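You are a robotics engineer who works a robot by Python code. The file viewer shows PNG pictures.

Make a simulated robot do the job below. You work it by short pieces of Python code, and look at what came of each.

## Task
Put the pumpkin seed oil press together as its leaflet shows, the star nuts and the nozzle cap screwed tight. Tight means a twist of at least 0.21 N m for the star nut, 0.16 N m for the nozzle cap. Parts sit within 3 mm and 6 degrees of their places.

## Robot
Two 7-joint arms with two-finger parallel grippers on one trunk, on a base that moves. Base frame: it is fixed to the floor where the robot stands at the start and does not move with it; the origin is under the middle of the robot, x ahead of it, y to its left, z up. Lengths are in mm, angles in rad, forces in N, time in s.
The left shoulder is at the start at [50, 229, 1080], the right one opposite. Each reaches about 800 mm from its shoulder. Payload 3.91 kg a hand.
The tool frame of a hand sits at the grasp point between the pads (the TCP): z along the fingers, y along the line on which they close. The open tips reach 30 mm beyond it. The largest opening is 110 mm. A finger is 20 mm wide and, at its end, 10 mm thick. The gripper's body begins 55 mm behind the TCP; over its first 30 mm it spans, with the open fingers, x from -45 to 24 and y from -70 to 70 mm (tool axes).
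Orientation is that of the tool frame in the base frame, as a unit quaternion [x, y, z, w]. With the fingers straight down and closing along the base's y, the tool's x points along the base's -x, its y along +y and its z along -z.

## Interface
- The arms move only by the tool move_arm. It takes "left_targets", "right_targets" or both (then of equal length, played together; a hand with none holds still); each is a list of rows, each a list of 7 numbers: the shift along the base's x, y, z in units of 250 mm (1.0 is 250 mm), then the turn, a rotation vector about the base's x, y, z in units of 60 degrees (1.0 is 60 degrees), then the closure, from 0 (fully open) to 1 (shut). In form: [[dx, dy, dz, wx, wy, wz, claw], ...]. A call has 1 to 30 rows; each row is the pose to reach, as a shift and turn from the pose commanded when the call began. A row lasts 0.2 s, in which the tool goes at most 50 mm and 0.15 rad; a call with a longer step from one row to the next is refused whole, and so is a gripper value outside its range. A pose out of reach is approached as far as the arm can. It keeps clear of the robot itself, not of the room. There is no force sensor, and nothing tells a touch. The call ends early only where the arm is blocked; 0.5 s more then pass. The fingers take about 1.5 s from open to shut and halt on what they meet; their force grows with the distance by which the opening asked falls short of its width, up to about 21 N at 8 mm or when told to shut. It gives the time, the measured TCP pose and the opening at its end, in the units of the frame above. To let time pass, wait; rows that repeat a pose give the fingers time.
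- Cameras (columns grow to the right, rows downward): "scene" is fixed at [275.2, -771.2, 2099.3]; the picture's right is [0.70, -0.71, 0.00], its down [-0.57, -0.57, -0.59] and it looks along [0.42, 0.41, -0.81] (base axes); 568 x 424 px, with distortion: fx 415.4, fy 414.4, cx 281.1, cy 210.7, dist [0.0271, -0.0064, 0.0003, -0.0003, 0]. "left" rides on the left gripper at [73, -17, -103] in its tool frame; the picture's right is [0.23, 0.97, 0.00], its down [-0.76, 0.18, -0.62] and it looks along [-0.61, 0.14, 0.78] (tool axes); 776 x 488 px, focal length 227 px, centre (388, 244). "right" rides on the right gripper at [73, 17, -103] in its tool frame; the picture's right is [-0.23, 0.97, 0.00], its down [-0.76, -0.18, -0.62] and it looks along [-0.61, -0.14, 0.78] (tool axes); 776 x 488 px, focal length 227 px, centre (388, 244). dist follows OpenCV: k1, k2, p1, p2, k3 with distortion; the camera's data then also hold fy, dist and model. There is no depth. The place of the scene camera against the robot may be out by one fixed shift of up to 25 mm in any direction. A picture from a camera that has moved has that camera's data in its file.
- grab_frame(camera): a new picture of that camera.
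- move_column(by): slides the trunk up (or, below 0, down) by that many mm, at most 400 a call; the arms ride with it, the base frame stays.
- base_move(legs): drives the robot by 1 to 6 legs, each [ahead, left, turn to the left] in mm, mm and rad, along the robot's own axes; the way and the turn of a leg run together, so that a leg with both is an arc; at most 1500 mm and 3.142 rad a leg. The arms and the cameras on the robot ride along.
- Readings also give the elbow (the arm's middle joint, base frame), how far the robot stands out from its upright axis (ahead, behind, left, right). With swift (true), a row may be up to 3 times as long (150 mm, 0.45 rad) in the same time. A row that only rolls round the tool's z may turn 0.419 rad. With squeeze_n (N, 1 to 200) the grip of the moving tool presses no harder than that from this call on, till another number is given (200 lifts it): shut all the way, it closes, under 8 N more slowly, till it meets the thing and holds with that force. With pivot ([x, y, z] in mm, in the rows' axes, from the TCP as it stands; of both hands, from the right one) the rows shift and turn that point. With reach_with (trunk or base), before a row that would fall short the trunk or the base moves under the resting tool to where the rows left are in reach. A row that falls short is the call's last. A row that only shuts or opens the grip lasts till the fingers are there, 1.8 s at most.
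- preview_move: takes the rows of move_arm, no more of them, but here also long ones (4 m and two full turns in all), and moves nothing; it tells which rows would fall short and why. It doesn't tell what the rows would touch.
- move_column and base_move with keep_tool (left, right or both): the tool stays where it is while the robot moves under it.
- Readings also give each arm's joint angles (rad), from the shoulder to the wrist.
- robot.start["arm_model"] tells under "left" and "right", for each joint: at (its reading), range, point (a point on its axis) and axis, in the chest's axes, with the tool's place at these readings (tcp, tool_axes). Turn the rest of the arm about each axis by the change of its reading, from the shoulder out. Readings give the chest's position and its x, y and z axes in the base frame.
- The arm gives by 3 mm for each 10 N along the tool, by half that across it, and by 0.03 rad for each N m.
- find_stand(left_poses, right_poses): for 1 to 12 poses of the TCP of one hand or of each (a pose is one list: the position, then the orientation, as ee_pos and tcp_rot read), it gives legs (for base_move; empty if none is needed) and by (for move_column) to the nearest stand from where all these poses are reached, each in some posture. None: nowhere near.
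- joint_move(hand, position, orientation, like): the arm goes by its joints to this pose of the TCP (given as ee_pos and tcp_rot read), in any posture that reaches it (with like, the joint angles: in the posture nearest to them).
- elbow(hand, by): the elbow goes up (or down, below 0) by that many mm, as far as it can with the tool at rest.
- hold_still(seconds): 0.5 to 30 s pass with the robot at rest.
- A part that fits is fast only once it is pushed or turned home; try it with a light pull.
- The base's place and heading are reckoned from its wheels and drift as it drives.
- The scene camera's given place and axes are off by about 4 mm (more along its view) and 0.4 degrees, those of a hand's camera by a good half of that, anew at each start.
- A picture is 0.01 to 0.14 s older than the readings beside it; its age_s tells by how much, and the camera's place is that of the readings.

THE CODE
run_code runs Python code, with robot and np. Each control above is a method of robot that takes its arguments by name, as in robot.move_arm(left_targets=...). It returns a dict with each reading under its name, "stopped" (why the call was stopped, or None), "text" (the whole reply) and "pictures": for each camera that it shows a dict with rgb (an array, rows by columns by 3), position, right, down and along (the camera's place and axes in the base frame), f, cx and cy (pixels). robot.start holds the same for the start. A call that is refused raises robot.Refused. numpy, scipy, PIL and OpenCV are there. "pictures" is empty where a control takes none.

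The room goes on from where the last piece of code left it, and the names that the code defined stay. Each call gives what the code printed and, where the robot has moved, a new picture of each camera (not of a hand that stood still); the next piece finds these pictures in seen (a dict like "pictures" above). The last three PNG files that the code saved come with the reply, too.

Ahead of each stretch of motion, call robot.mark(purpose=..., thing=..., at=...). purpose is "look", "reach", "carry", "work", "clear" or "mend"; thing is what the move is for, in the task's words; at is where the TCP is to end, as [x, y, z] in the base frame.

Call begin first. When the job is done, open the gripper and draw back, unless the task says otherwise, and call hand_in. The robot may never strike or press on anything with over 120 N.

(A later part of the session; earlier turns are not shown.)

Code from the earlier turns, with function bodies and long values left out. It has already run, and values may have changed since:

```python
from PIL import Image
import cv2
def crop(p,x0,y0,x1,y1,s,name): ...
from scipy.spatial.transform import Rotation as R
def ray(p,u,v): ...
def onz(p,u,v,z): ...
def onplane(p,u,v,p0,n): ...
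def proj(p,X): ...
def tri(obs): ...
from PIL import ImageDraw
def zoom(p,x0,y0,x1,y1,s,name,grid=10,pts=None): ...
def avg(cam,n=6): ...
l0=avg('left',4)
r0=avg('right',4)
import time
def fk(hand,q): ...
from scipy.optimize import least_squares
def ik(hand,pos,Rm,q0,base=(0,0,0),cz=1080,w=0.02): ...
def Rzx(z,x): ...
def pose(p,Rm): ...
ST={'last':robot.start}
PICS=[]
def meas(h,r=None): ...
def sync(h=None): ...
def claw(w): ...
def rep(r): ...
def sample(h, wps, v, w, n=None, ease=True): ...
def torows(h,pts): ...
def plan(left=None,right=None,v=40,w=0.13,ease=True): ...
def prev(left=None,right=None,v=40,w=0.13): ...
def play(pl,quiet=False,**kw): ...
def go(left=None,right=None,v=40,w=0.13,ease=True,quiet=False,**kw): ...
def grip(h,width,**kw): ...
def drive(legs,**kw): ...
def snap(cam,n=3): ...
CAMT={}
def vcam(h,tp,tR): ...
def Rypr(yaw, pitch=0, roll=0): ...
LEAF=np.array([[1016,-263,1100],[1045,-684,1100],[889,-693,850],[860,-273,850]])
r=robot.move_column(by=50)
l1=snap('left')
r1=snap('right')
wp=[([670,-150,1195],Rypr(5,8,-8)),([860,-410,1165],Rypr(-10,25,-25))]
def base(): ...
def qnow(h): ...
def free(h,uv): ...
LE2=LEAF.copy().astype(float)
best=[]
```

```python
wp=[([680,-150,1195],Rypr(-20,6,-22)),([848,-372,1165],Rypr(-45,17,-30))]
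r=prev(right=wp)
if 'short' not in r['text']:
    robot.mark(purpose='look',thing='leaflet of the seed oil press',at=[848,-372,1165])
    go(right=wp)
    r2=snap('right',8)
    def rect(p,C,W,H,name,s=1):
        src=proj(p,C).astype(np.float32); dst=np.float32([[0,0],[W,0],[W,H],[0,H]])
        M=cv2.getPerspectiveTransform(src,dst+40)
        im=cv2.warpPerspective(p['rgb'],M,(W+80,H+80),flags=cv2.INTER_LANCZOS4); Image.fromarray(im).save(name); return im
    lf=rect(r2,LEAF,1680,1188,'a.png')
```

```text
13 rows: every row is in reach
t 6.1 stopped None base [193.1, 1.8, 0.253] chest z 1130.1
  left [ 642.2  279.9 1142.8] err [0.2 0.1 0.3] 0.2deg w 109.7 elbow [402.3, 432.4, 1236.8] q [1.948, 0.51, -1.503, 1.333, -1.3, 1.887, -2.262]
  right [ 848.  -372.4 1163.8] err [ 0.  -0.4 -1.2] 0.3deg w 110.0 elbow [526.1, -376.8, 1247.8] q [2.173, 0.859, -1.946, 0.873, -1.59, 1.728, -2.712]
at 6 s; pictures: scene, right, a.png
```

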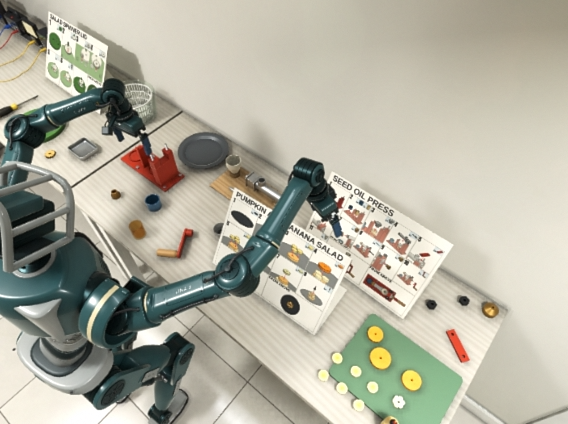

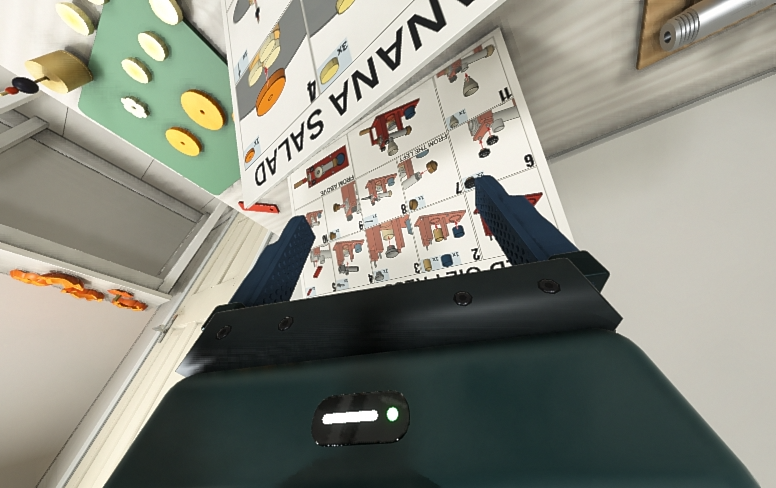

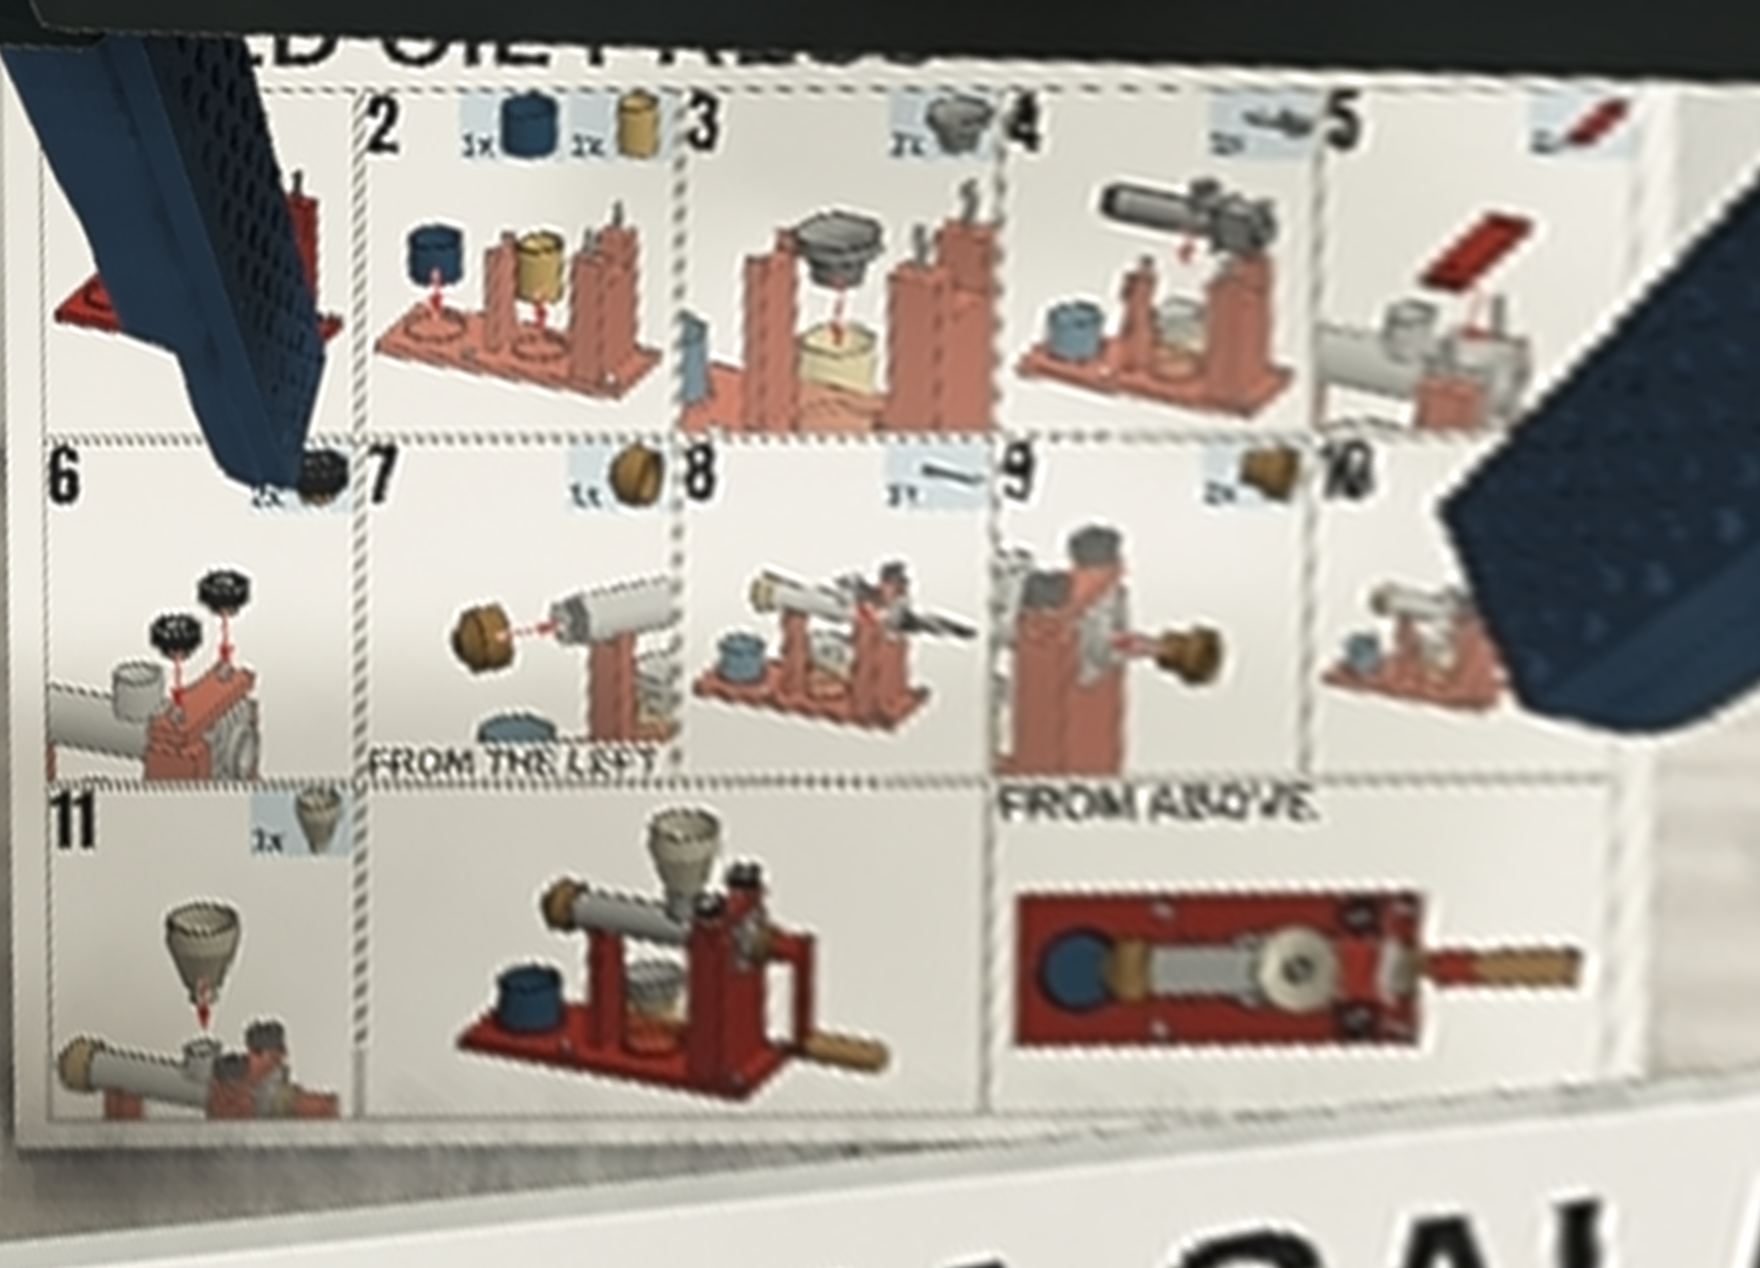

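```python
Image.fromarray(lf).crop((350,780,1650,1130)).resize((1950,525),Image.LANCZOS).save('a.png')
zoom(r2,630,0,776,90,8,'b.png',10)
zoom(r1,330,10,490,300,5,'c.png',10)
pts={'bolt nr':[(l1,371.7,155),(r1,554.7,180.5)],'bolt nl':[(l1,457,189.5),(r1,649,173.3)],
'stud n top':[(l1,386.2,212.2),(r1,645.7,232.5)],'stud f top':[(l1,366.8,255),(r1,616.5,269.8)],
'post n c1':[(l1,377.3,190),(r1,618.3,215.5)],'post n c2':[(l1,400.8,198.7),(r1,642.3,213.3)],'post n c3':[(l1,370.8,204.8),(r1,609,228)],
'post f c':[(l1,382,238),(r1,616,250.3)],'notch f':[(l1,362.5,219),(r1,582,238.5)],
'corner nl':[(l1,502.5,201),(r1,707,162)],'ear f':[(l1,441.5,250),(r1,673,238.5)],'ear n':[(l1,455.5,229.5),(r1,694,215)],'sp base':[(l1,441,193),(r1,627.5,184)]}
for k,o in pts.items(): print(k,*tri(o))
print('from stand 0: bolt nr',tri([(l0,425.3,252.3),(r0,628.5,242.5)]),tri([(l0,425.3,252.3),(l1,371.7,155)]),tri([(r0,628.5,242.5),(r1,554.7,180.5)]))
```

```text
bolt nr [691.2 276.2 863.8] [1.6, 1.6]
bolt nl [675.7 440.2 861. ] [1.7, 1.7]
stud n top [ 694.1  305.1 1020.1] [1.2, 1.2]
stud f top [ 762.4  311.9 1020.5] [2.2, 2.2]
post n c1 [687.5 289.4 989.8] [1.2, 1.2]
post n c2 [684.3 320.7 989.2] [1.7, 1.7]
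post n c3 [709.4 291.1 988.9] [1.7, 1.7]
post f c [749.6 327.  989.8] [1.7, 1.7]
notch f [751.3 295.3 959.5] [2.4, 2.4]
corner nl [656.5 537.5 852.5] [1.7, 1.7]
ear f [740.1 427.6 970.3] [2.2, 2.2]
ear n [697.  422.  971.3] [2.9, 2.9]
sp base [697.2 420.3 856.7] [0.8, 0.8]
from stand 0: bolt nr (array([689. , 273.7, 866.8]), [2.8, 2.8]) (array([693.1, 275. , 865. ]), [1.1, 1.1]) (array([690.1, 277.6, 862.3]), [0.4, 0.4])
at 6 s; pictures: a.png, b.png, c.png
```

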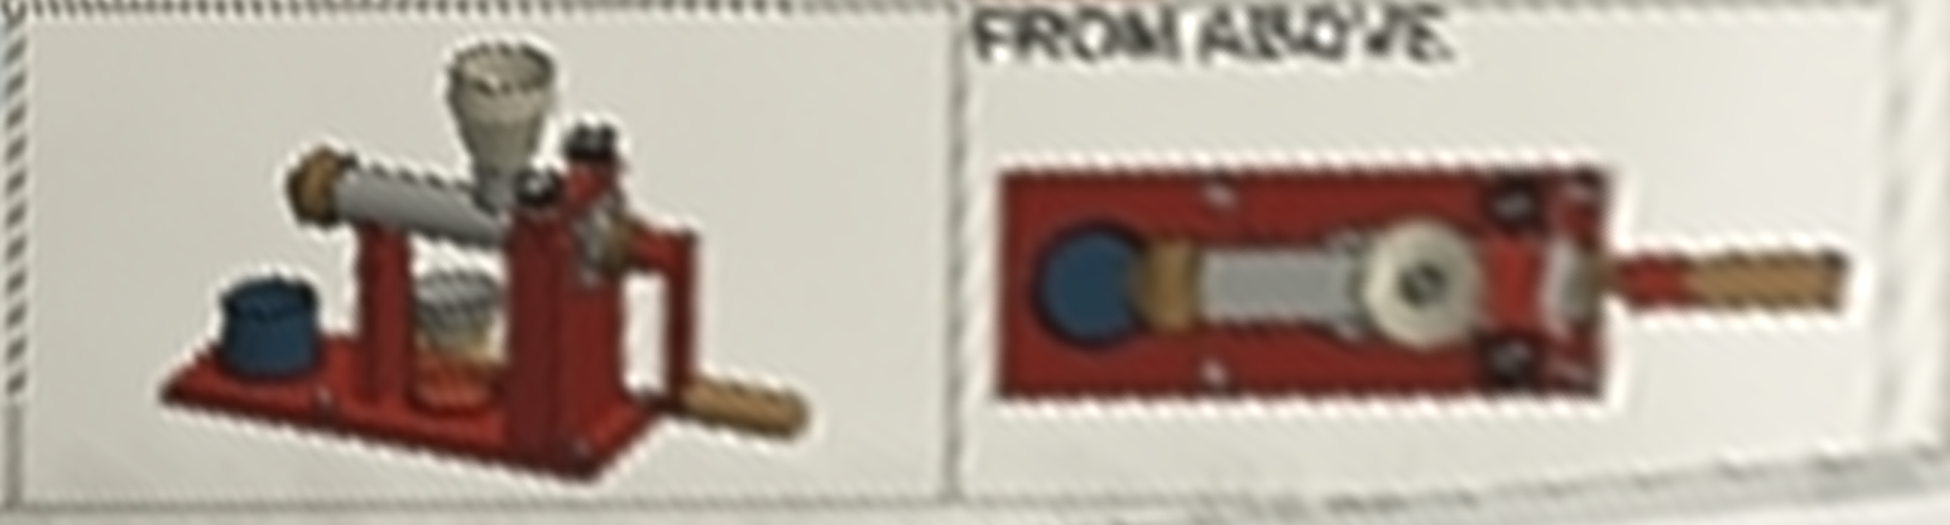

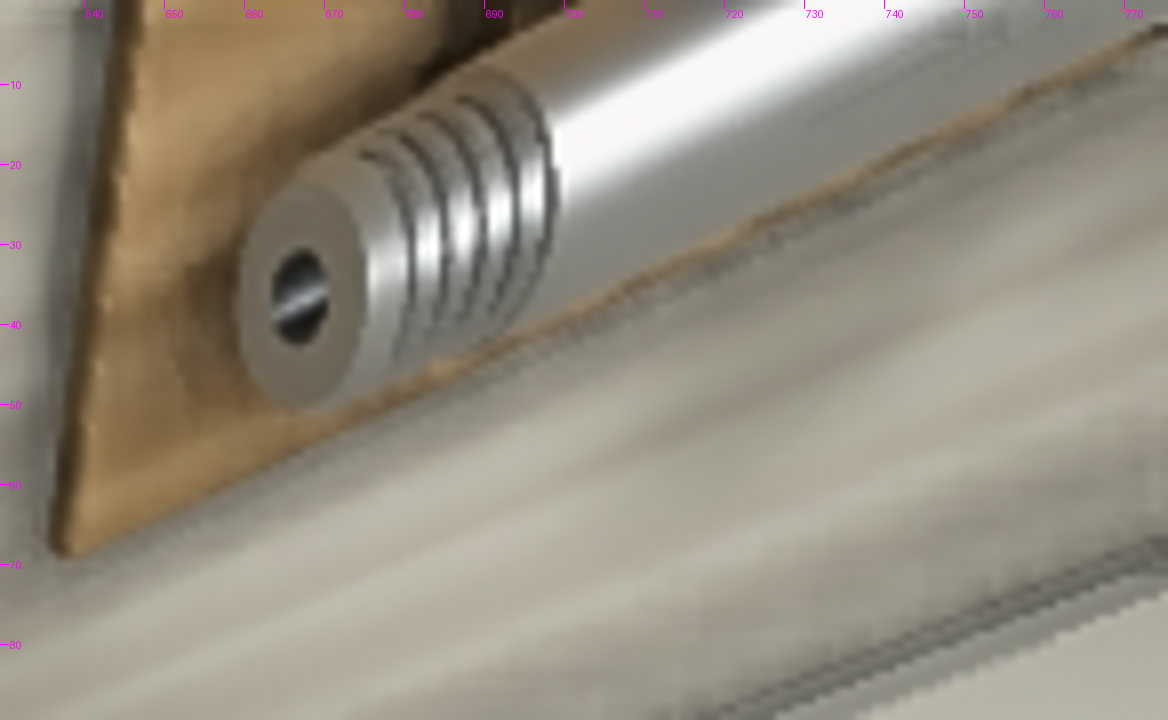

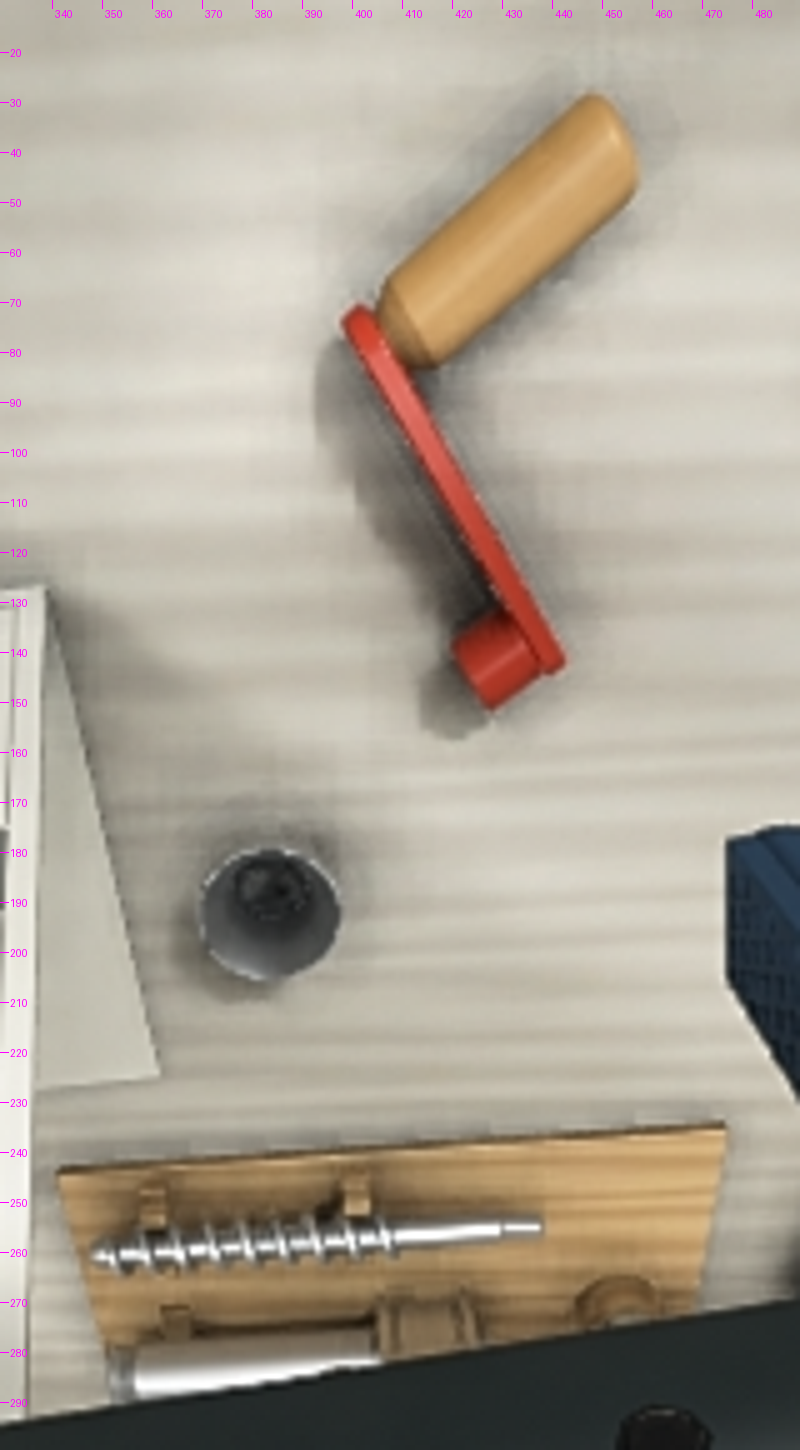

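```python
for p,n in ((l1,'a.png'),(r1,'b.png')):
    X=np.array([[sx*10,sy*p['w']/2,30] for sx in (1,-1) for sy in (1,-1)])
    uv=proj(p,p['tp']+X@p['tR'].T); print(p['cam'],uv)
    print(p['tR'].T@(p['position']-p['tp']))
    zoom(p,250,160,530,290,5.5,n,10,uv)
for p in PICS:
    if p['cam']!='scene': print(p['cam'],np.round(p['tR'].T@(p['position']-p['tp']),2).tolist(),np.round(np.degrees(R.from_matrix((p['tR'].T@np.array([p['right'],p['down'],p['along']]).T)@CAMT[p['cam']][1].T).as_rotvec()),3).tolist())
```

```text
left [[470.9 209.8]
 [304.  173.8]
 [458.5 233.2]
 [303.9 202.6]]
[  72.5  -17.2 -104. ]
right [[473.9 178.5]
 [306.6 214.2]
 [473.9 206.9]
 [318.8 237.3]]
[  75.    16.8 -102.4]
left [74.19, -18.1, -103.65] [0.0, 0.0, -0.0]
right [74.6, 17.7, -102.5] [-0.0, -0.0, 0.0]
left [72.55, -17.24, -104.0] [-0.003, -0.006, 0.03]
right [74.97, 16.82, -102.4] [0.079, 0.016, 0.065]
right [74.8, 15.85, -103.43] [0.024, -0.114, -0.046]
at 6 s; pictures: a.png, b.png
```

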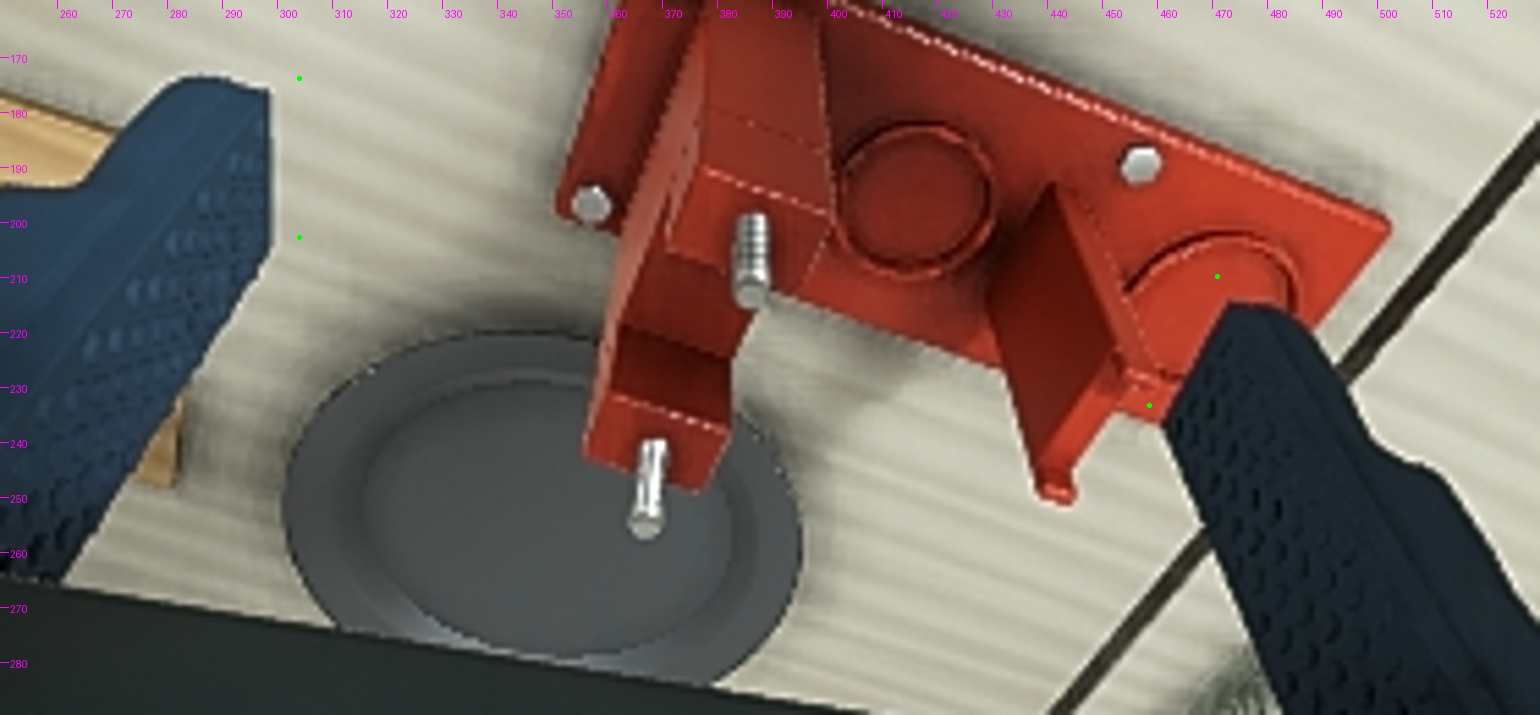

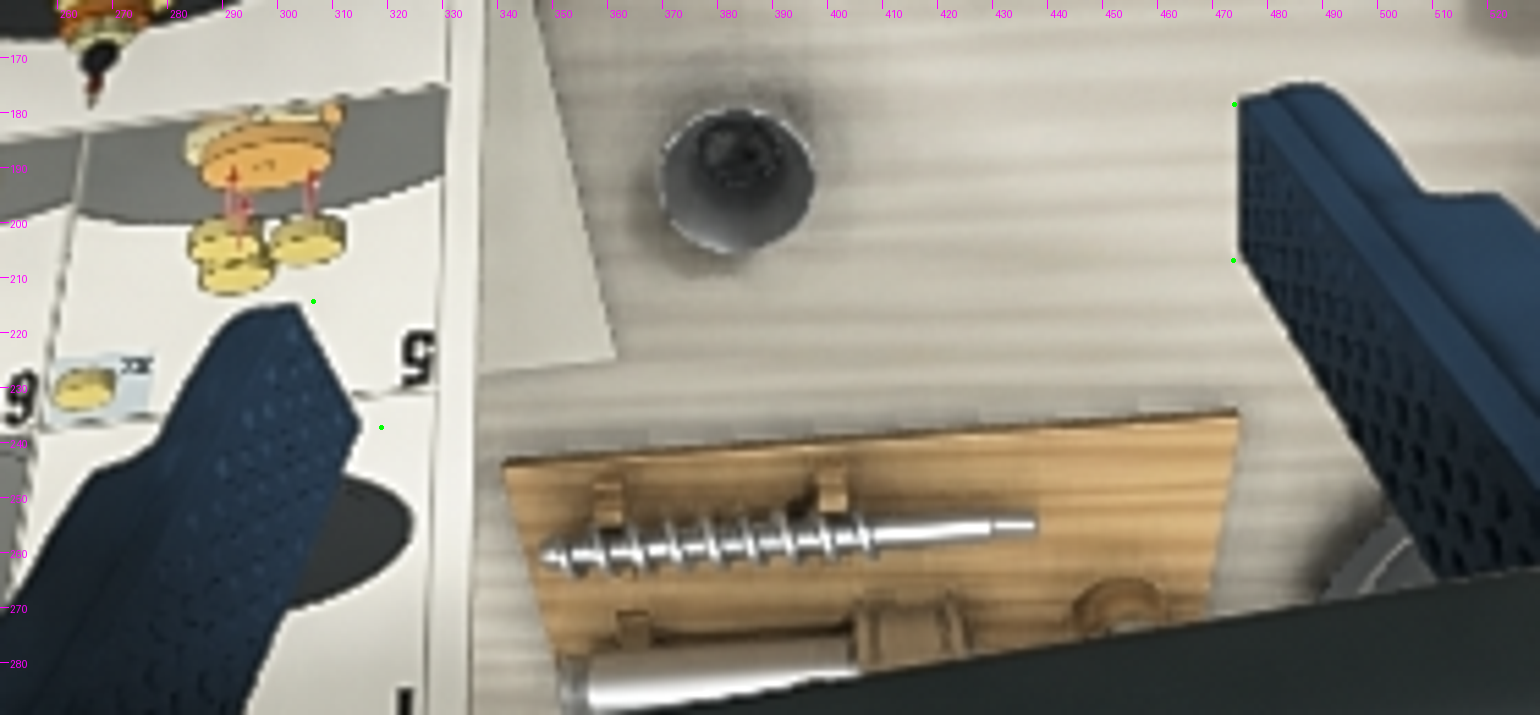

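```python
from scipy.ndimage import map_coordinates, gaussian_filter
def circ(c,r,ax=(0,0,1),n=48,a0=0,a1=360,ref=None):
    ax=np.array(ax,float);ax/=np.linalg.norm(ax)
    e1=np.array(ref if ref is not None else ([1,0,0] if abs(ax[0])<0.9 else [0,1,0]),float);e1=e1-ax*(e1@ax);e1/=np.linalg.norm(e1);e2=np.cross(ax,e1)
    t=np.radians(np.linspace(a0,a1,n)); return np.array(c,float)+r*(np.outer(np.cos(t),e1)+np.outer(np.sin(t),e2))
def seg(a,b,n=10): return np.linspace(np.array(a,float),np.array(b,float),n)
def sil(p,c0,r0_,c1,r1_,n=8):
    # the two silhouette lines of a cone frustum
    c0=np.array(c0,float);c1=np.array(c1,float);L=np.linalg.norm(c1-c0);ax=(c1-c0)/L
    d=p['position']-c0; h=d@ax; e1=d-h*ax; D=np.linalg.norm(e1); e1/=D; e2=np.cross(ax,e1)
    cs=np.clip((r0_+(r1_-r0_)/L*h)/D,-1,1); sn=np.sqrt(1-cs*cs)
    return [seg(c0+r0_*(cs*e1+s*sn*e2),c1+r1_*(cs*e1+s*sn*e2),n) for s in (1,-1)]
def arc(p,c,r,ax,near=True,n=24,span=80):
    d=p['position']-np.array(c,float)
    return circ(c,r,ax,n,-span,span,ref=d if near else -d)
def show(p,curves,name,s=None,pad=14,box=None,pts=None,grid=10):
    uv=[proj(p,c) for c in curves]; a=np.vstack(uv)
    H,W=p['rgb'].shape[:2]
    x0,y0,x1,y1=box or (max(0,int(a[:,0].min()-pad)),max(0,int(a[:,1].min()-pad)),min(W,int(a[:,0].max()+pad)),min(H,int(a[:,1].max()+pad)))
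    s=s or min(12,1000/(x1-x0),900/(y1-y0))
    zoom(p,x0,y0,x1,y1,s,name,grid)
    im=Image.open(name); d=ImageDraw.Draw(im)
    for c in uv:
        q=[((u+0.5-x0)*s,(v+0.5-y0)*s) for u,v in c]
        if len(q)>1: d.line(q,fill=(0,255,0),width=1)
        else: d.ellipse([q[0][0]-2,q[0][1]-2,q[0][0]+2,q[0][1]+2],fill=(0,255,0))
    if pts is not None:
        for u,v in pts:
            X=(u+0.5-x0)*s;Y=(v+0.5-y0)*s; d.ellipse([X-1.5,Y-1.5,X+1.5,Y+1.5],fill=(255,0,255))
    im.save(name); return im
def mont(ims,name,H=600):
    ims=[i.resize((int(i.width*H/i.height),H),Image.LANCZOS) for i in ims]
    o=Image.new('RGB',(sum(i.width for i in ims),H)); x=0
    for i in ims: o.paste(i,(x,0)); x+=i.width
    o.save(name)
def edges(p,curves,k,thr=6):
    if 'sm' not in p: p['sm']=gaussian_filter(p['rgb'].astype(float),(0.6,0.6,0))
    H,W=p['rgb'].shape[:2]; out=[]
    ts=np.arange(-k-0.5,k+0.51,0.25)
    for c in curves:
        uv=proj(p,c); tg=np.gradient(uv,axis=0); tg/=np.linalg.norm(tg,axis=1)[:,None]+1e-9; nr=np.c_[-tg[:,1],tg[:,0]]
        S=uv[:,None,:]+nr[:,None,:]*ts[None,:,None]
        V=np.stack([map_coordinates(p['sm'][:,:,j],[S[...,1],S[...,0]],order=1,mode='nearest') for j in range(3)],-1)
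        G=np.linalg.norm(V[:,4:]-V[:,:-4],axis=-1); tt=ts[2:-2]
        Gw=G*np.exp(-0.5*(tt/(1.2*k))**2)
        i=Gw.argmax(1); off=np.zeros(len(uv)); ok=np.ones(len(uv),bool)
        for j in range(len(uv)):
            g=G[j]; a=i[j]
            while 0<a<len(tt)-1 and max(g[a-1],g[a+1])>g[a]: a+=1 if g[a+1]>g[a-1] else -1
            if a==0 or a==len(tt)-1 or g[a]<thr: ok[j]=False; continue
            lo=max(0,a-3);hi=min(len(tt),a+4); w_=np.clip(g[lo:hi]-0.7*g[a],0,None); off[j]=(w_@tt[lo:hi])/w_.sum()
        ok&=(uv[:,0]>2)&(uv[:,0]<W-3)&(uv[:,1]>2)&(uv[:,1]<H-3)
        if 'mask' in p:
            ok&=~p['mask'][np.clip(uv[:,1].round().astype(int),0,H-1),np.clip(uv[:,0].round().astype(int),0,W-1)]
        out.append((uv+nr*off[:,None],nr,ok))
    return [np.concatenate([o[j] for o in out]) for j in range(3)]
def efit(pics,model,x0,sig,ks=(4,3,2,1.5,1.5),name=None,H=600,verbose=True,pad=14):
    # model(x,p)-> list of 3D curves; sig: prior width of each parameter
    x0=np.array(x0,float); x=x0.copy(); sig=np.array(sig,float)
    for k in ks:
        E=[edges(p,model(x,p),k) for p in pics]
        def f(x):
            r=[(((proj(p,np.vstack(model(x,p)))-e[0])*e[1]).sum(1))[e[2]] for p,e in zip(pics,E)]
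            r=np.concatenate(r)/0.5
            r=np.sign(r)*np.sqrt(np.log1p(r*r))
            return np.r_[r,(x-x0)/sig]
        s=least_squares(f,x,x_scale=np.minimum(sig,1)); x=s.x
    res=[np.abs(((proj(p,np.vstack(model(x,p)))-e[0])*e[1]).sum(1))[e[2]] for p,e in zip(pics,E)]
    try: sd=np.sqrt(np.diag(np.linalg.inv(s.jac.T@s.jac)))
    except Exception: sd=0*x
    if verbose: print('fit',np.round(x,2).tolist(),'sd',np.round(sd,2).tolist(),'med px',[round(float(np.median(r)),2) if len(r) else None for r in res],[len(r) for r in res])
    if name: mont([show(p,model(x,p),'/tmp/t.png',pts=e[0][e[2]],pad=pad) for p,e in zip(pics,E)],name,H)
    return x
def m_cup(x,p):
    cx,cy,z0,z1,r=x; a=[cx,cy,z0];b=[cx,cy,z1]
    D=np.linalg.norm(p['position'][:2]-x[:2])
    cv=[circ(b,r)] if D>2*r else [circ(b,r)]
    if D>2*r: cv+=[arc(p,a,r,(0,0,1),True,16,60)]+sil(p,a,r,b,r)
    return cv
blue=efit([l0,r0,l1,r1],m_cup,[611,234,848,892,26],[5,5,5,5,3],name='a.png',H=400)
amb=efit([l0,r0,r1],m_cup,[500,167,848,910,23],[5,5,5,5,3],name='b.png',H=400)
print(onz(l1,415.3,196,859),onz(l1,468,215,859),tri([(l1,139,55),(r1,383.3,192.3)]))
```

```text
fit [613.42, 235.33, 849.86, 894.48, 24.94] sd [0.11, 0.13, 0.34, 0.21, 0.08] med px [0.48, 0.35, 0.42, 0.4] [67, 69, 47, 69]
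fit [502.59, 167.65, 852.94, 909.86, 22.89] sd [0.07, 0.11, 0.36, 0.22, 0.06] med px [0.25, 0.78, 0.13] [79, 57, 75]
[724.5 380.2 859. ] [711.4 494.7 859. ] (array([712.1, -33.7, 878.4]), [0.0, 0.0])
at 6 s; pictures: a.png, t.png, b.png
```

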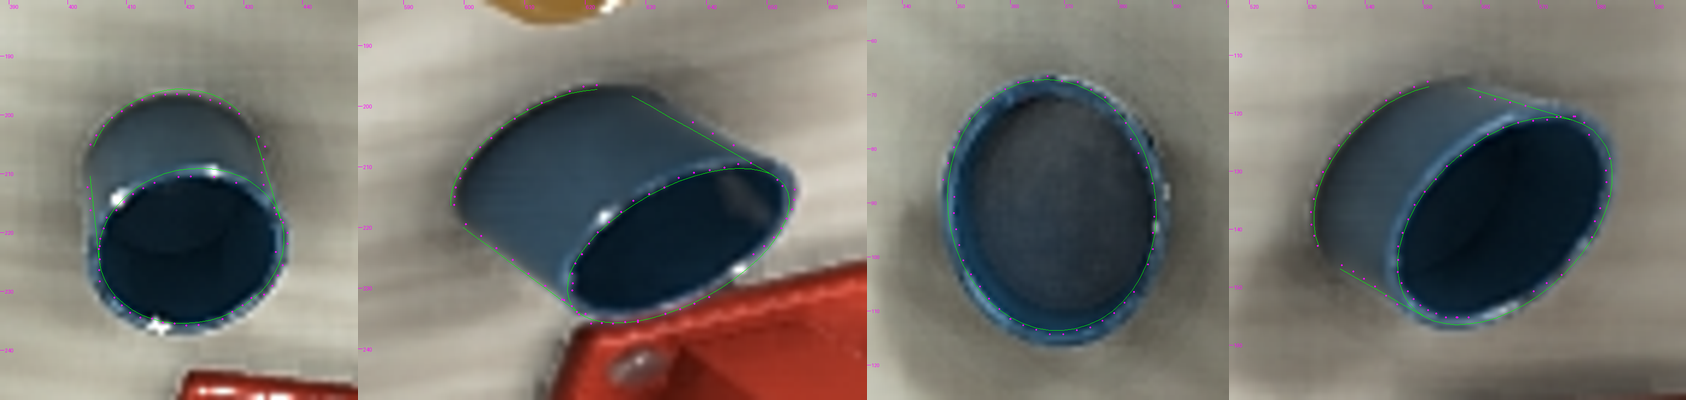

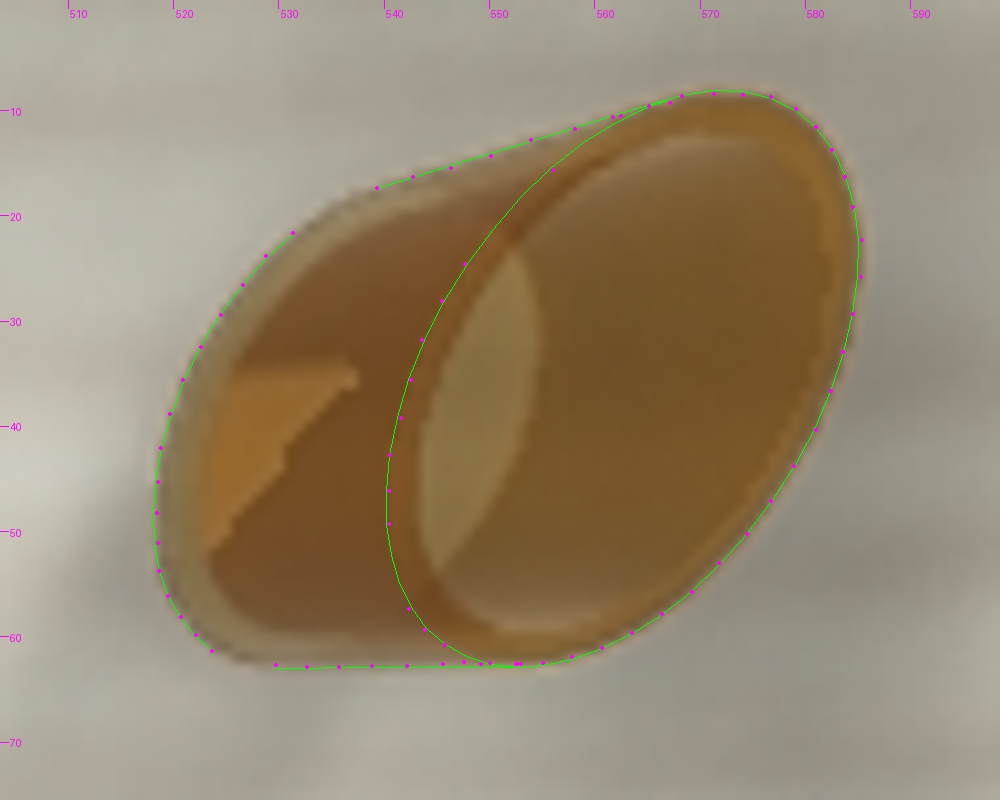

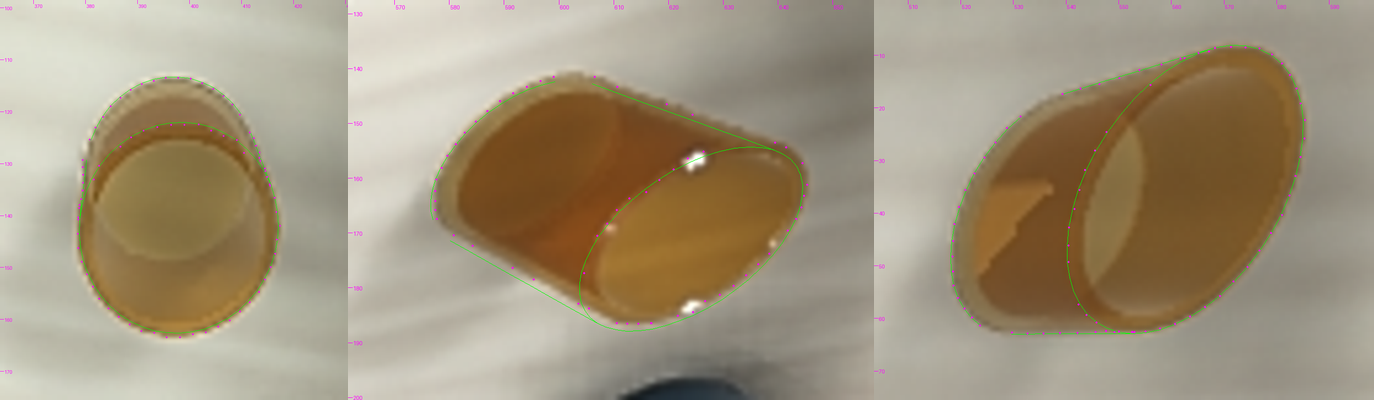

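```python
import os
def show2(*a,**k): return show(*a,**k)
_zoom=zoom
def zoomim(p,x0,y0,x1,y1,s,grid=10):
    import io
    b=io.BytesIO(); b.name='x.png'; _zoom(p,x0,y0,x1,y1,s,b,grid); b.seek(0); return Image.open(b).convert('RGB')
def show(p,curves,name=None,s=None,pad=14,box=None,pts=None,grid=10):
    uv=[proj(p,c) for c in curves if len(c)]; a=np.vstack(uv)
    H,W=p['rgb'].shape[:2]
    x0,y0,x1,y1=box or (max(0,int(a[:,0].min()-pad)),max(0,int(a[:,1].min()-pad)),min(W,int(a[:,0].max()+pad)),min(H,int(a[:,1].max()+pad)))
    s=s or min(12,1100/(x1-x0),900/(y1-y0))
    im=zoomim(p,x0,y0,x1,y1,s,grid); d=ImageDraw.Draw(im)
    for c in uv:
        q=[((u+0.5-x0)*s,(v+0.5-y0)*s) for u,v in c]
        if len(q)>1: d.line(q,fill=(0,255,0),width=1)
        else: d.ellipse([q[0][0]-2,q[0][1]-2,q[0][0]+2,q[0][1]+2],fill=(0,255,0))
    if pts is not None:
        for u,v in pts:
            X=(u+0.5-x0)*s;Y=(v+0.5-y0)*s; d.ellipse([X-1.5,Y-1.5,X+1.5,Y+1.5],fill=(0,255,255))
    if name and not name.startswith('/tmp'): im.save(name)
    return im
# frame coordinates: a across (about +x), u along the barrel to the nozzle (about +y), h above the table
FD=dict(ua=-42.,ub=234.,hw=49.,tp=9.,tu=15.5,W=42.5,nw=20.5,zn=111.,zp=141.,sw=34.3,zs=172.,rs=3.,u1=113.,u2=123.,s2=24.,zf=110.,ze=123.,te=6.,uA=71.7,rA=25.,uB=187.,rB=28.,rh=12.,rw=3.)
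def fboxes(D):
    return [((-D['hw'],D['ua'],0),(D['hw'],D['ub'],D['tp'])),((-D['W'],-D['tu'],D['tp']),(D['W'],D['tu'],D['zn'])),
     ((-D['W'],-D['tu'],D['zn']),(-D['nw'],D['tu'],D['zp'])),((D['nw'],-D['tu'],D['zn']),(D['W'],D['tu'],D['zp'])),
     ((-D['s2'],D['u1'],D['tp']),(D['s2'],D['u2'],D['zf'])),((-D['s2'],D['u1'],D['zf']),(-D['s2']+D['te'],D['u2'],D['ze'])),((D['s2']-D['te'],D['u1'],D['zf']),(D['s2'],D['u2'],D['ze']))]
def fcurves(D,cam):
    g=D; C=[]
    def S(a,b,n): C.append(seg(a,b,n+2)[1:-1])
    for h in (0,g['tp']):
        for s in (-1,1): S((s*g['hw'],g['ua'],h),(s*g['hw'],g['ub'],h),24)
        for u in (g['ua'],g['ub']): S((-g['hw'],u,h),(g['hw'],u,h),10)
    for s in (-1,1):
        for u in (-g['tu'],g['tu']):
            S((s*g['W'],u,g['tp']),(s*g['W'],u,g['zp']),14); S((s*g['nw'],u,g['zn']),(s*g['nw'],u,g['zp']),5); S((s*g['nw'],u,g['zp']),(s*g['W'],u,g['zp']),5)
        for a,h in ((g['W'],g['zp']),(g['nw'],g['zp']),(g['nw'],g['zn'])): S((s*a,-g['tu'],h),(s*a,g['tu'],h),6)
        for u in (g['u1'],g['u2']):
            S((s*g['s2'],u,g['tp']),(s*g['s2'],u,g['ze']),12); S((s*(g['s2']-g['te']),u,g['zf']),(s*(g['s2']-g['te']),u,g['ze']),3)
        S((s*g['s2'],g['u1'],g['ze']),(s*g['s2'],g['u2'],g['ze']),3);S((s*(g['s2']-g['te']),g['u1'],g['ze']),(s*(g['s2']-g['te']),g['u2'],g['ze']),3)
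        pp={'position':cam}
        C+=sil(pp,(s*g['sw'],0,g['zp']+3),g['rs'],(s*g['sw'],0,g['zs']-2),g['rs'],7)
        C.append(arc(pp,(s*g['sw'],0,g['zs']),g['rs']-0.3,(0,0,1),False,5,50))
    for u in (-g['tu'],g['tu']): S((-g['nw'],u,g['zn']),(g['nw'],u,g['zn']),7)
    for u in (g['u1'],g['u2']): S((-g['s2']+g['te'],u,g['zf']),(g['s2']-g['te'],u,g['zf']),6)
    return C
def hidden(P,cam,boxes,eps=0.9):
    d=cam-P; hid=np.zeros(len(P),bool)
    d=np.where(np.abs(d)<1e-9,1e-9,d)
    for lo,hi in boxes:
        lo=np.array(lo)+eps;hi=np.array(hi)-eps
        t1=(lo-P)/d;t2=(hi-P)/d; tn=np.minimum(t1,t2).max(1);tf=np.maximum(t1,t2).min(1)
        hid|=(tf>np.maximum(tn,0))&(tn<1)
    return hid
def gmask(p,extra=None):
    # the hand's own parts in its picture
    H,W=p['rgb'].shape[:2]; m=np.zeros((H,W),np.uint8)
    if p['cam']=='scene': p['mask']=m>0; return
    poly=np.array([[103,488],[190,377],[176,371],[208,312],[575,256],[623,320],[618,332],[762,488]],float)
    if p['cam']=='left': poly[:,0]=775-poly[:,0]
    cv2.fillPoly(m,[poly.astype(np.int32)],1)
    c=vcam(p['cam'],np.zeros(3),np.eye(3))
    for s in (-1,1):
        y=p['w']/2
        for X in ([[a*11,s*(y+b),z] for a in(-1,1) for b in (-0.5,13) for z in (31,0)],[[a*13,s*(y+b),z] for a in(-1,1) for b in (-0.5,22) for z in (5,-58)]):
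            cv2.fillConvexPoly(m,cv2.convexHull(proj(c,np.array(X,float)).round().astype(np.int32)),1)
    if extra is not None:
        for X in extra: cv2.fillConvexPoly(m,cv2.convexHull(proj(p,np.array(X,float)).round().astype(np.int32)),1)
    p['mask']=cv2.dilate(m,np.ones((7,7),np.uint8))>0
def FT(x):  # x: px,py,pz,yaw(deg)
    return R.from_euler('z',x[3],degrees=True).as_matrix(),np.array(x[:3],float)
FP=np.array([728.2,308.5,848.5,5.8])
def fw(X,fp=None):
    Rf,t=FT(FP if fp is None else fp); return np.array(X,float)@Rf.T+t
def fl(X,fp=None):
    Rf,t=FT(FP if fp is None else fp); return (np.array(X,float)-t)@Rf
def vis(p,D,fp,occ=()):
    cam=fl(p['position'],fp); out=[]
    for c in fcurves(D,cam):
        out.append(~hidden(c,cam,fboxes(D)+list(occ)))
    return out
def fvis(p,D,fp,V):
    cam=fl(p['position'],fp)
    return [fw(c[v],fp) for c,v in zip(fcurves(D,cam),V) if v.sum()>=2]
for p in (l0,r0,l1,r1): gmask(p)
mont([show(p,fvis(p,FD,FP,vis(p,FD,FP))) for p in (l1,r1)],'a.png',800)
```

```text
at 6 s; pictures: none, as the robot has not moved
```

View /workdir/runs/start0/a.png

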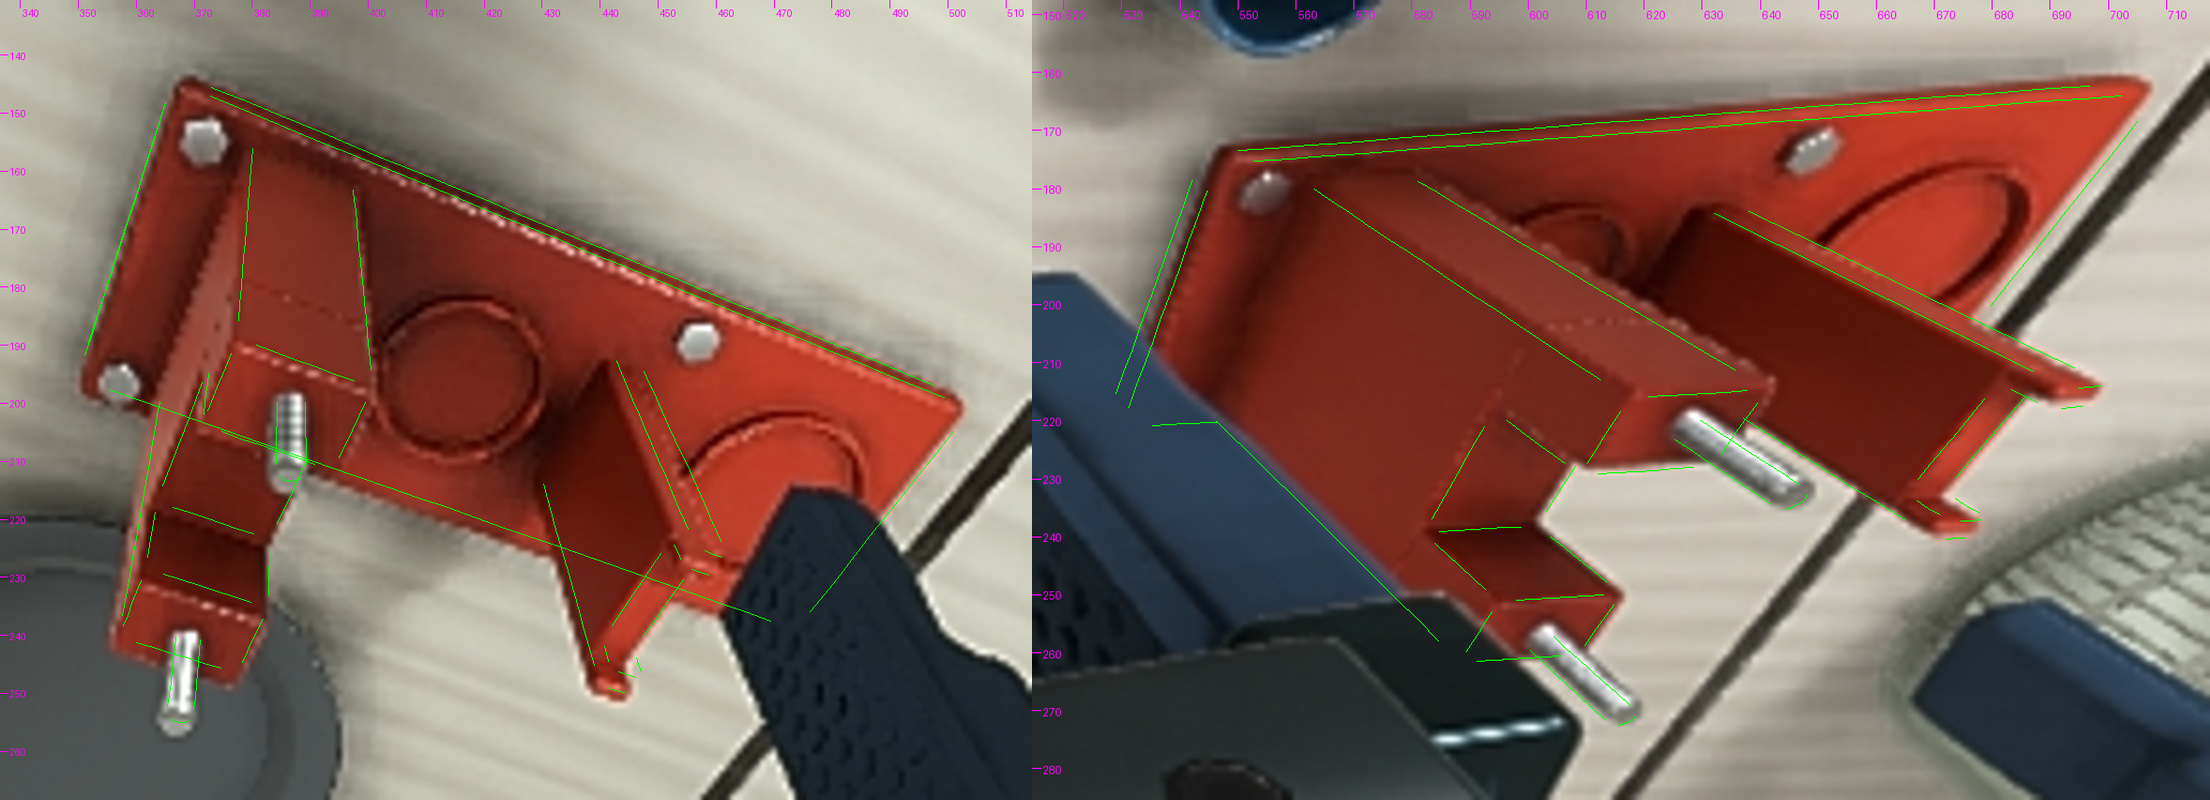

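```python
MC={'left':np.zeros(6),'right':np.zeros(6),'scene':np.zeros(6)}   # mount corrections in camera axes: mm, deg
def corr(p,mc=None,bc=None,pc=None):
    q=dict(p); 
    M=np.array(p.get('M0',np.array([p['right'],p['down'],p['along']]).T)); pos=np.array(p.get('pos0',p['position']),float)
    U,_,Vt=np.linalg.svd(M); M=U@Vt
    mc=(MC[p['cam']] if mc is None else mc)+(0 if pc is None else pc)
    pos=pos+M@mc[:3]; M=M@R.from_rotvec(np.radians(mc[3:])).as_matrix()
    if bc is not None:
        Rb=R.from_euler('z',bc[2],degrees=True).as_matrix(); c=np.array([720,350,0.]); pos=Rb@(pos-c)+c+np.array([bc[0],bc[1],0]); M=Rb@M
    q['position']=pos;q['right'],q['down'],q['along']=M.T
    return q
def prep(p):
    if 'M0' not in p: p['M0']=np.array([p['right'],p['down'],p['along']]).T; p['pos0']=np.array(p['position'],float)
    if 'mask' not in p: gmask(p)
    if 'sm' not in p: p['sm']=gaussian_filter(p['rgb'].astype(float),(0.6,0.6,0))
def apply_mc():
    for p in PICS:
        prep(p); q=corr(p)
        for k in ('position','right','down','along'): p[k]=q[k]
apply_mc()
FK=['ua','ub','hw','tp','tu','W','nw','zn','zp','sw','zs','rs','u1','u2','s2','zf','ze','te']
def bundle(pics,stands,occs=None,ks=(3,2,1.5,1.2),dims=True,ref=None,mount=True):
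    global FD,FP
    sts=sorted(set(stands)); ref=stands[-1] if ref is None else ref; others=[s for s in sts if s!=ref]
    keys=FK if dims else []
    x0=np.r_[FP,[FD[k] for k in keys],np.zeros(12) if mount else np.r_[MC['left'],MC['right']],np.zeros(3*len(others)),np.zeros(6*len(pics))]
    sig=np.r_[[30,30,10,3],[4]*len(keys),([1.5]*3+[0.2]*3)*2 if mount else [1e-3]*12,[30,30,2]*len(others),([0.4]*3+[0.05]*3)*len(pics)]
    x=x0.copy(); n0=4+len(keys); x[n0:n0+12]=np.r_[MC['left'],MC['right']]
    for i,s in enumerate(others):
        if s in BC: x[n0+12+3*i:n0+15+3*i]=BC[s]
    def unpack(x):
        D=dict(FD); D.update(zip(keys,x[4:n0])); mc={'left':x[n0:n0+6],'right':x[n0+6:n0+12]}
        bc={s:x[n0+12+3*i:n0+15+3*i] for i,s in enumerate(others)}; bc[ref]=None; m=n0+12+3*len(others)
        return x[:4],D,[corr(p,mc[p['cam']],bc[s],x[m+6*i:m+6*i+6]) for i,(p,s) in enumerate(zip(pics,stands))],mc,bc
    for k in ks:
        fp,D,Q,mc,bc=unpack(x)
        V=[vis(q,D,fp,occs[i] if occs else ()) for i,q in enumerate(Q)]
        E=[edges(q,fvis(q,D,fp,v),k,8) for q,v in zip(Q,V)]
        def rs(x):
            fp,D,Q,mc,bc=unpack(x)
            return [(((proj(q,np.vstack(fvis(q,D,fp,v)))-e[0])*e[1]).sum(1))[e[2]] for q,v,e in zip(Q,V,E)]
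        def f(x):
            r=np.concatenate(rs(x))/0.5; r=np.sign(r)*np.sqrt(np.log1p(r*r))*0.6
            return np.r_[r,(x-x0)/sig]
        s=least_squares(f,x,x_scale=np.minimum(sig,1),max_nfev=8); x=s.x
    fp,D,Q,mc,bc=unpack(x)
    sd=np.sqrt(np.diag(np.linalg.inv(s.jac.T@s.jac)))
    print('FP',np.round(fp,2).tolist(),np.round(sd[:4],2).tolist()); print({k:round(float(D[k]),1) for k in keys})
    print('mc',{k:np.round(v,2).tolist() for k,v in mc.items()},np.round(sd[n0:n0+12],2).tolist()); print('bc',{k:(None if v is None else np.round(v,2).tolist()) for k,v in bc.items()})
    print('med px',[round(float(np.median(np.abs(r))),2) for r in rs(x)],[len(r) for r in rs(x)])
    return fp,D,Q,mc,bc,V,E
BC={}
t0=time.time()
fp,D,Q,mc,bc,V,E=bundle([l0,r0,l1,r1],[0,0,1,1]); print(time.time()-t0)
mont([show(Q[i],fvis(Q[i],D,fp,V[i]),pts=E[i][0][E[i][2]]) for i in (2,3)],'a.png',700)
```

```text
FP [728.25, 308.75, 851.49, 5.66] [1.74, 1.71, 2.75, 0.18]
{'ua': -40.4, 'ub': 231.2, 'hw': 51.6, 'tp': 7.5, 'tu': 16.4, 'W': 44.0, 'nw': 21.0, 'zn': 108.3, 'zp': 140.1, 'sw': 33.9, 'zs': 171.1, 'rs': 3.4, 'u1': 110.1, 'u2': 120.7, 's2': 23.5, 'zf': 110.7, 'ze': 121.8, 'te': 4.3}
mc {'left': [0.79, -0.83, 1.23, 0.08, 0.09, -0.04], 'right': [-0.76, 1.08, -0.96, -0.01, -0.04, 0.12]} [1.3, 1.24, 1.29, 0.13, 0.14, 0.14, 1.34, 1.21, 1.29, 0.11, 0.13, 0.14]
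bc {0: [-1.22, -0.43, 0.0], 1: None}
med px [0.12, 0.23, 0.18, 0.16] [53, 156, 274, 158]
23.09334921836853
at 6 s; pictures: a.png
```

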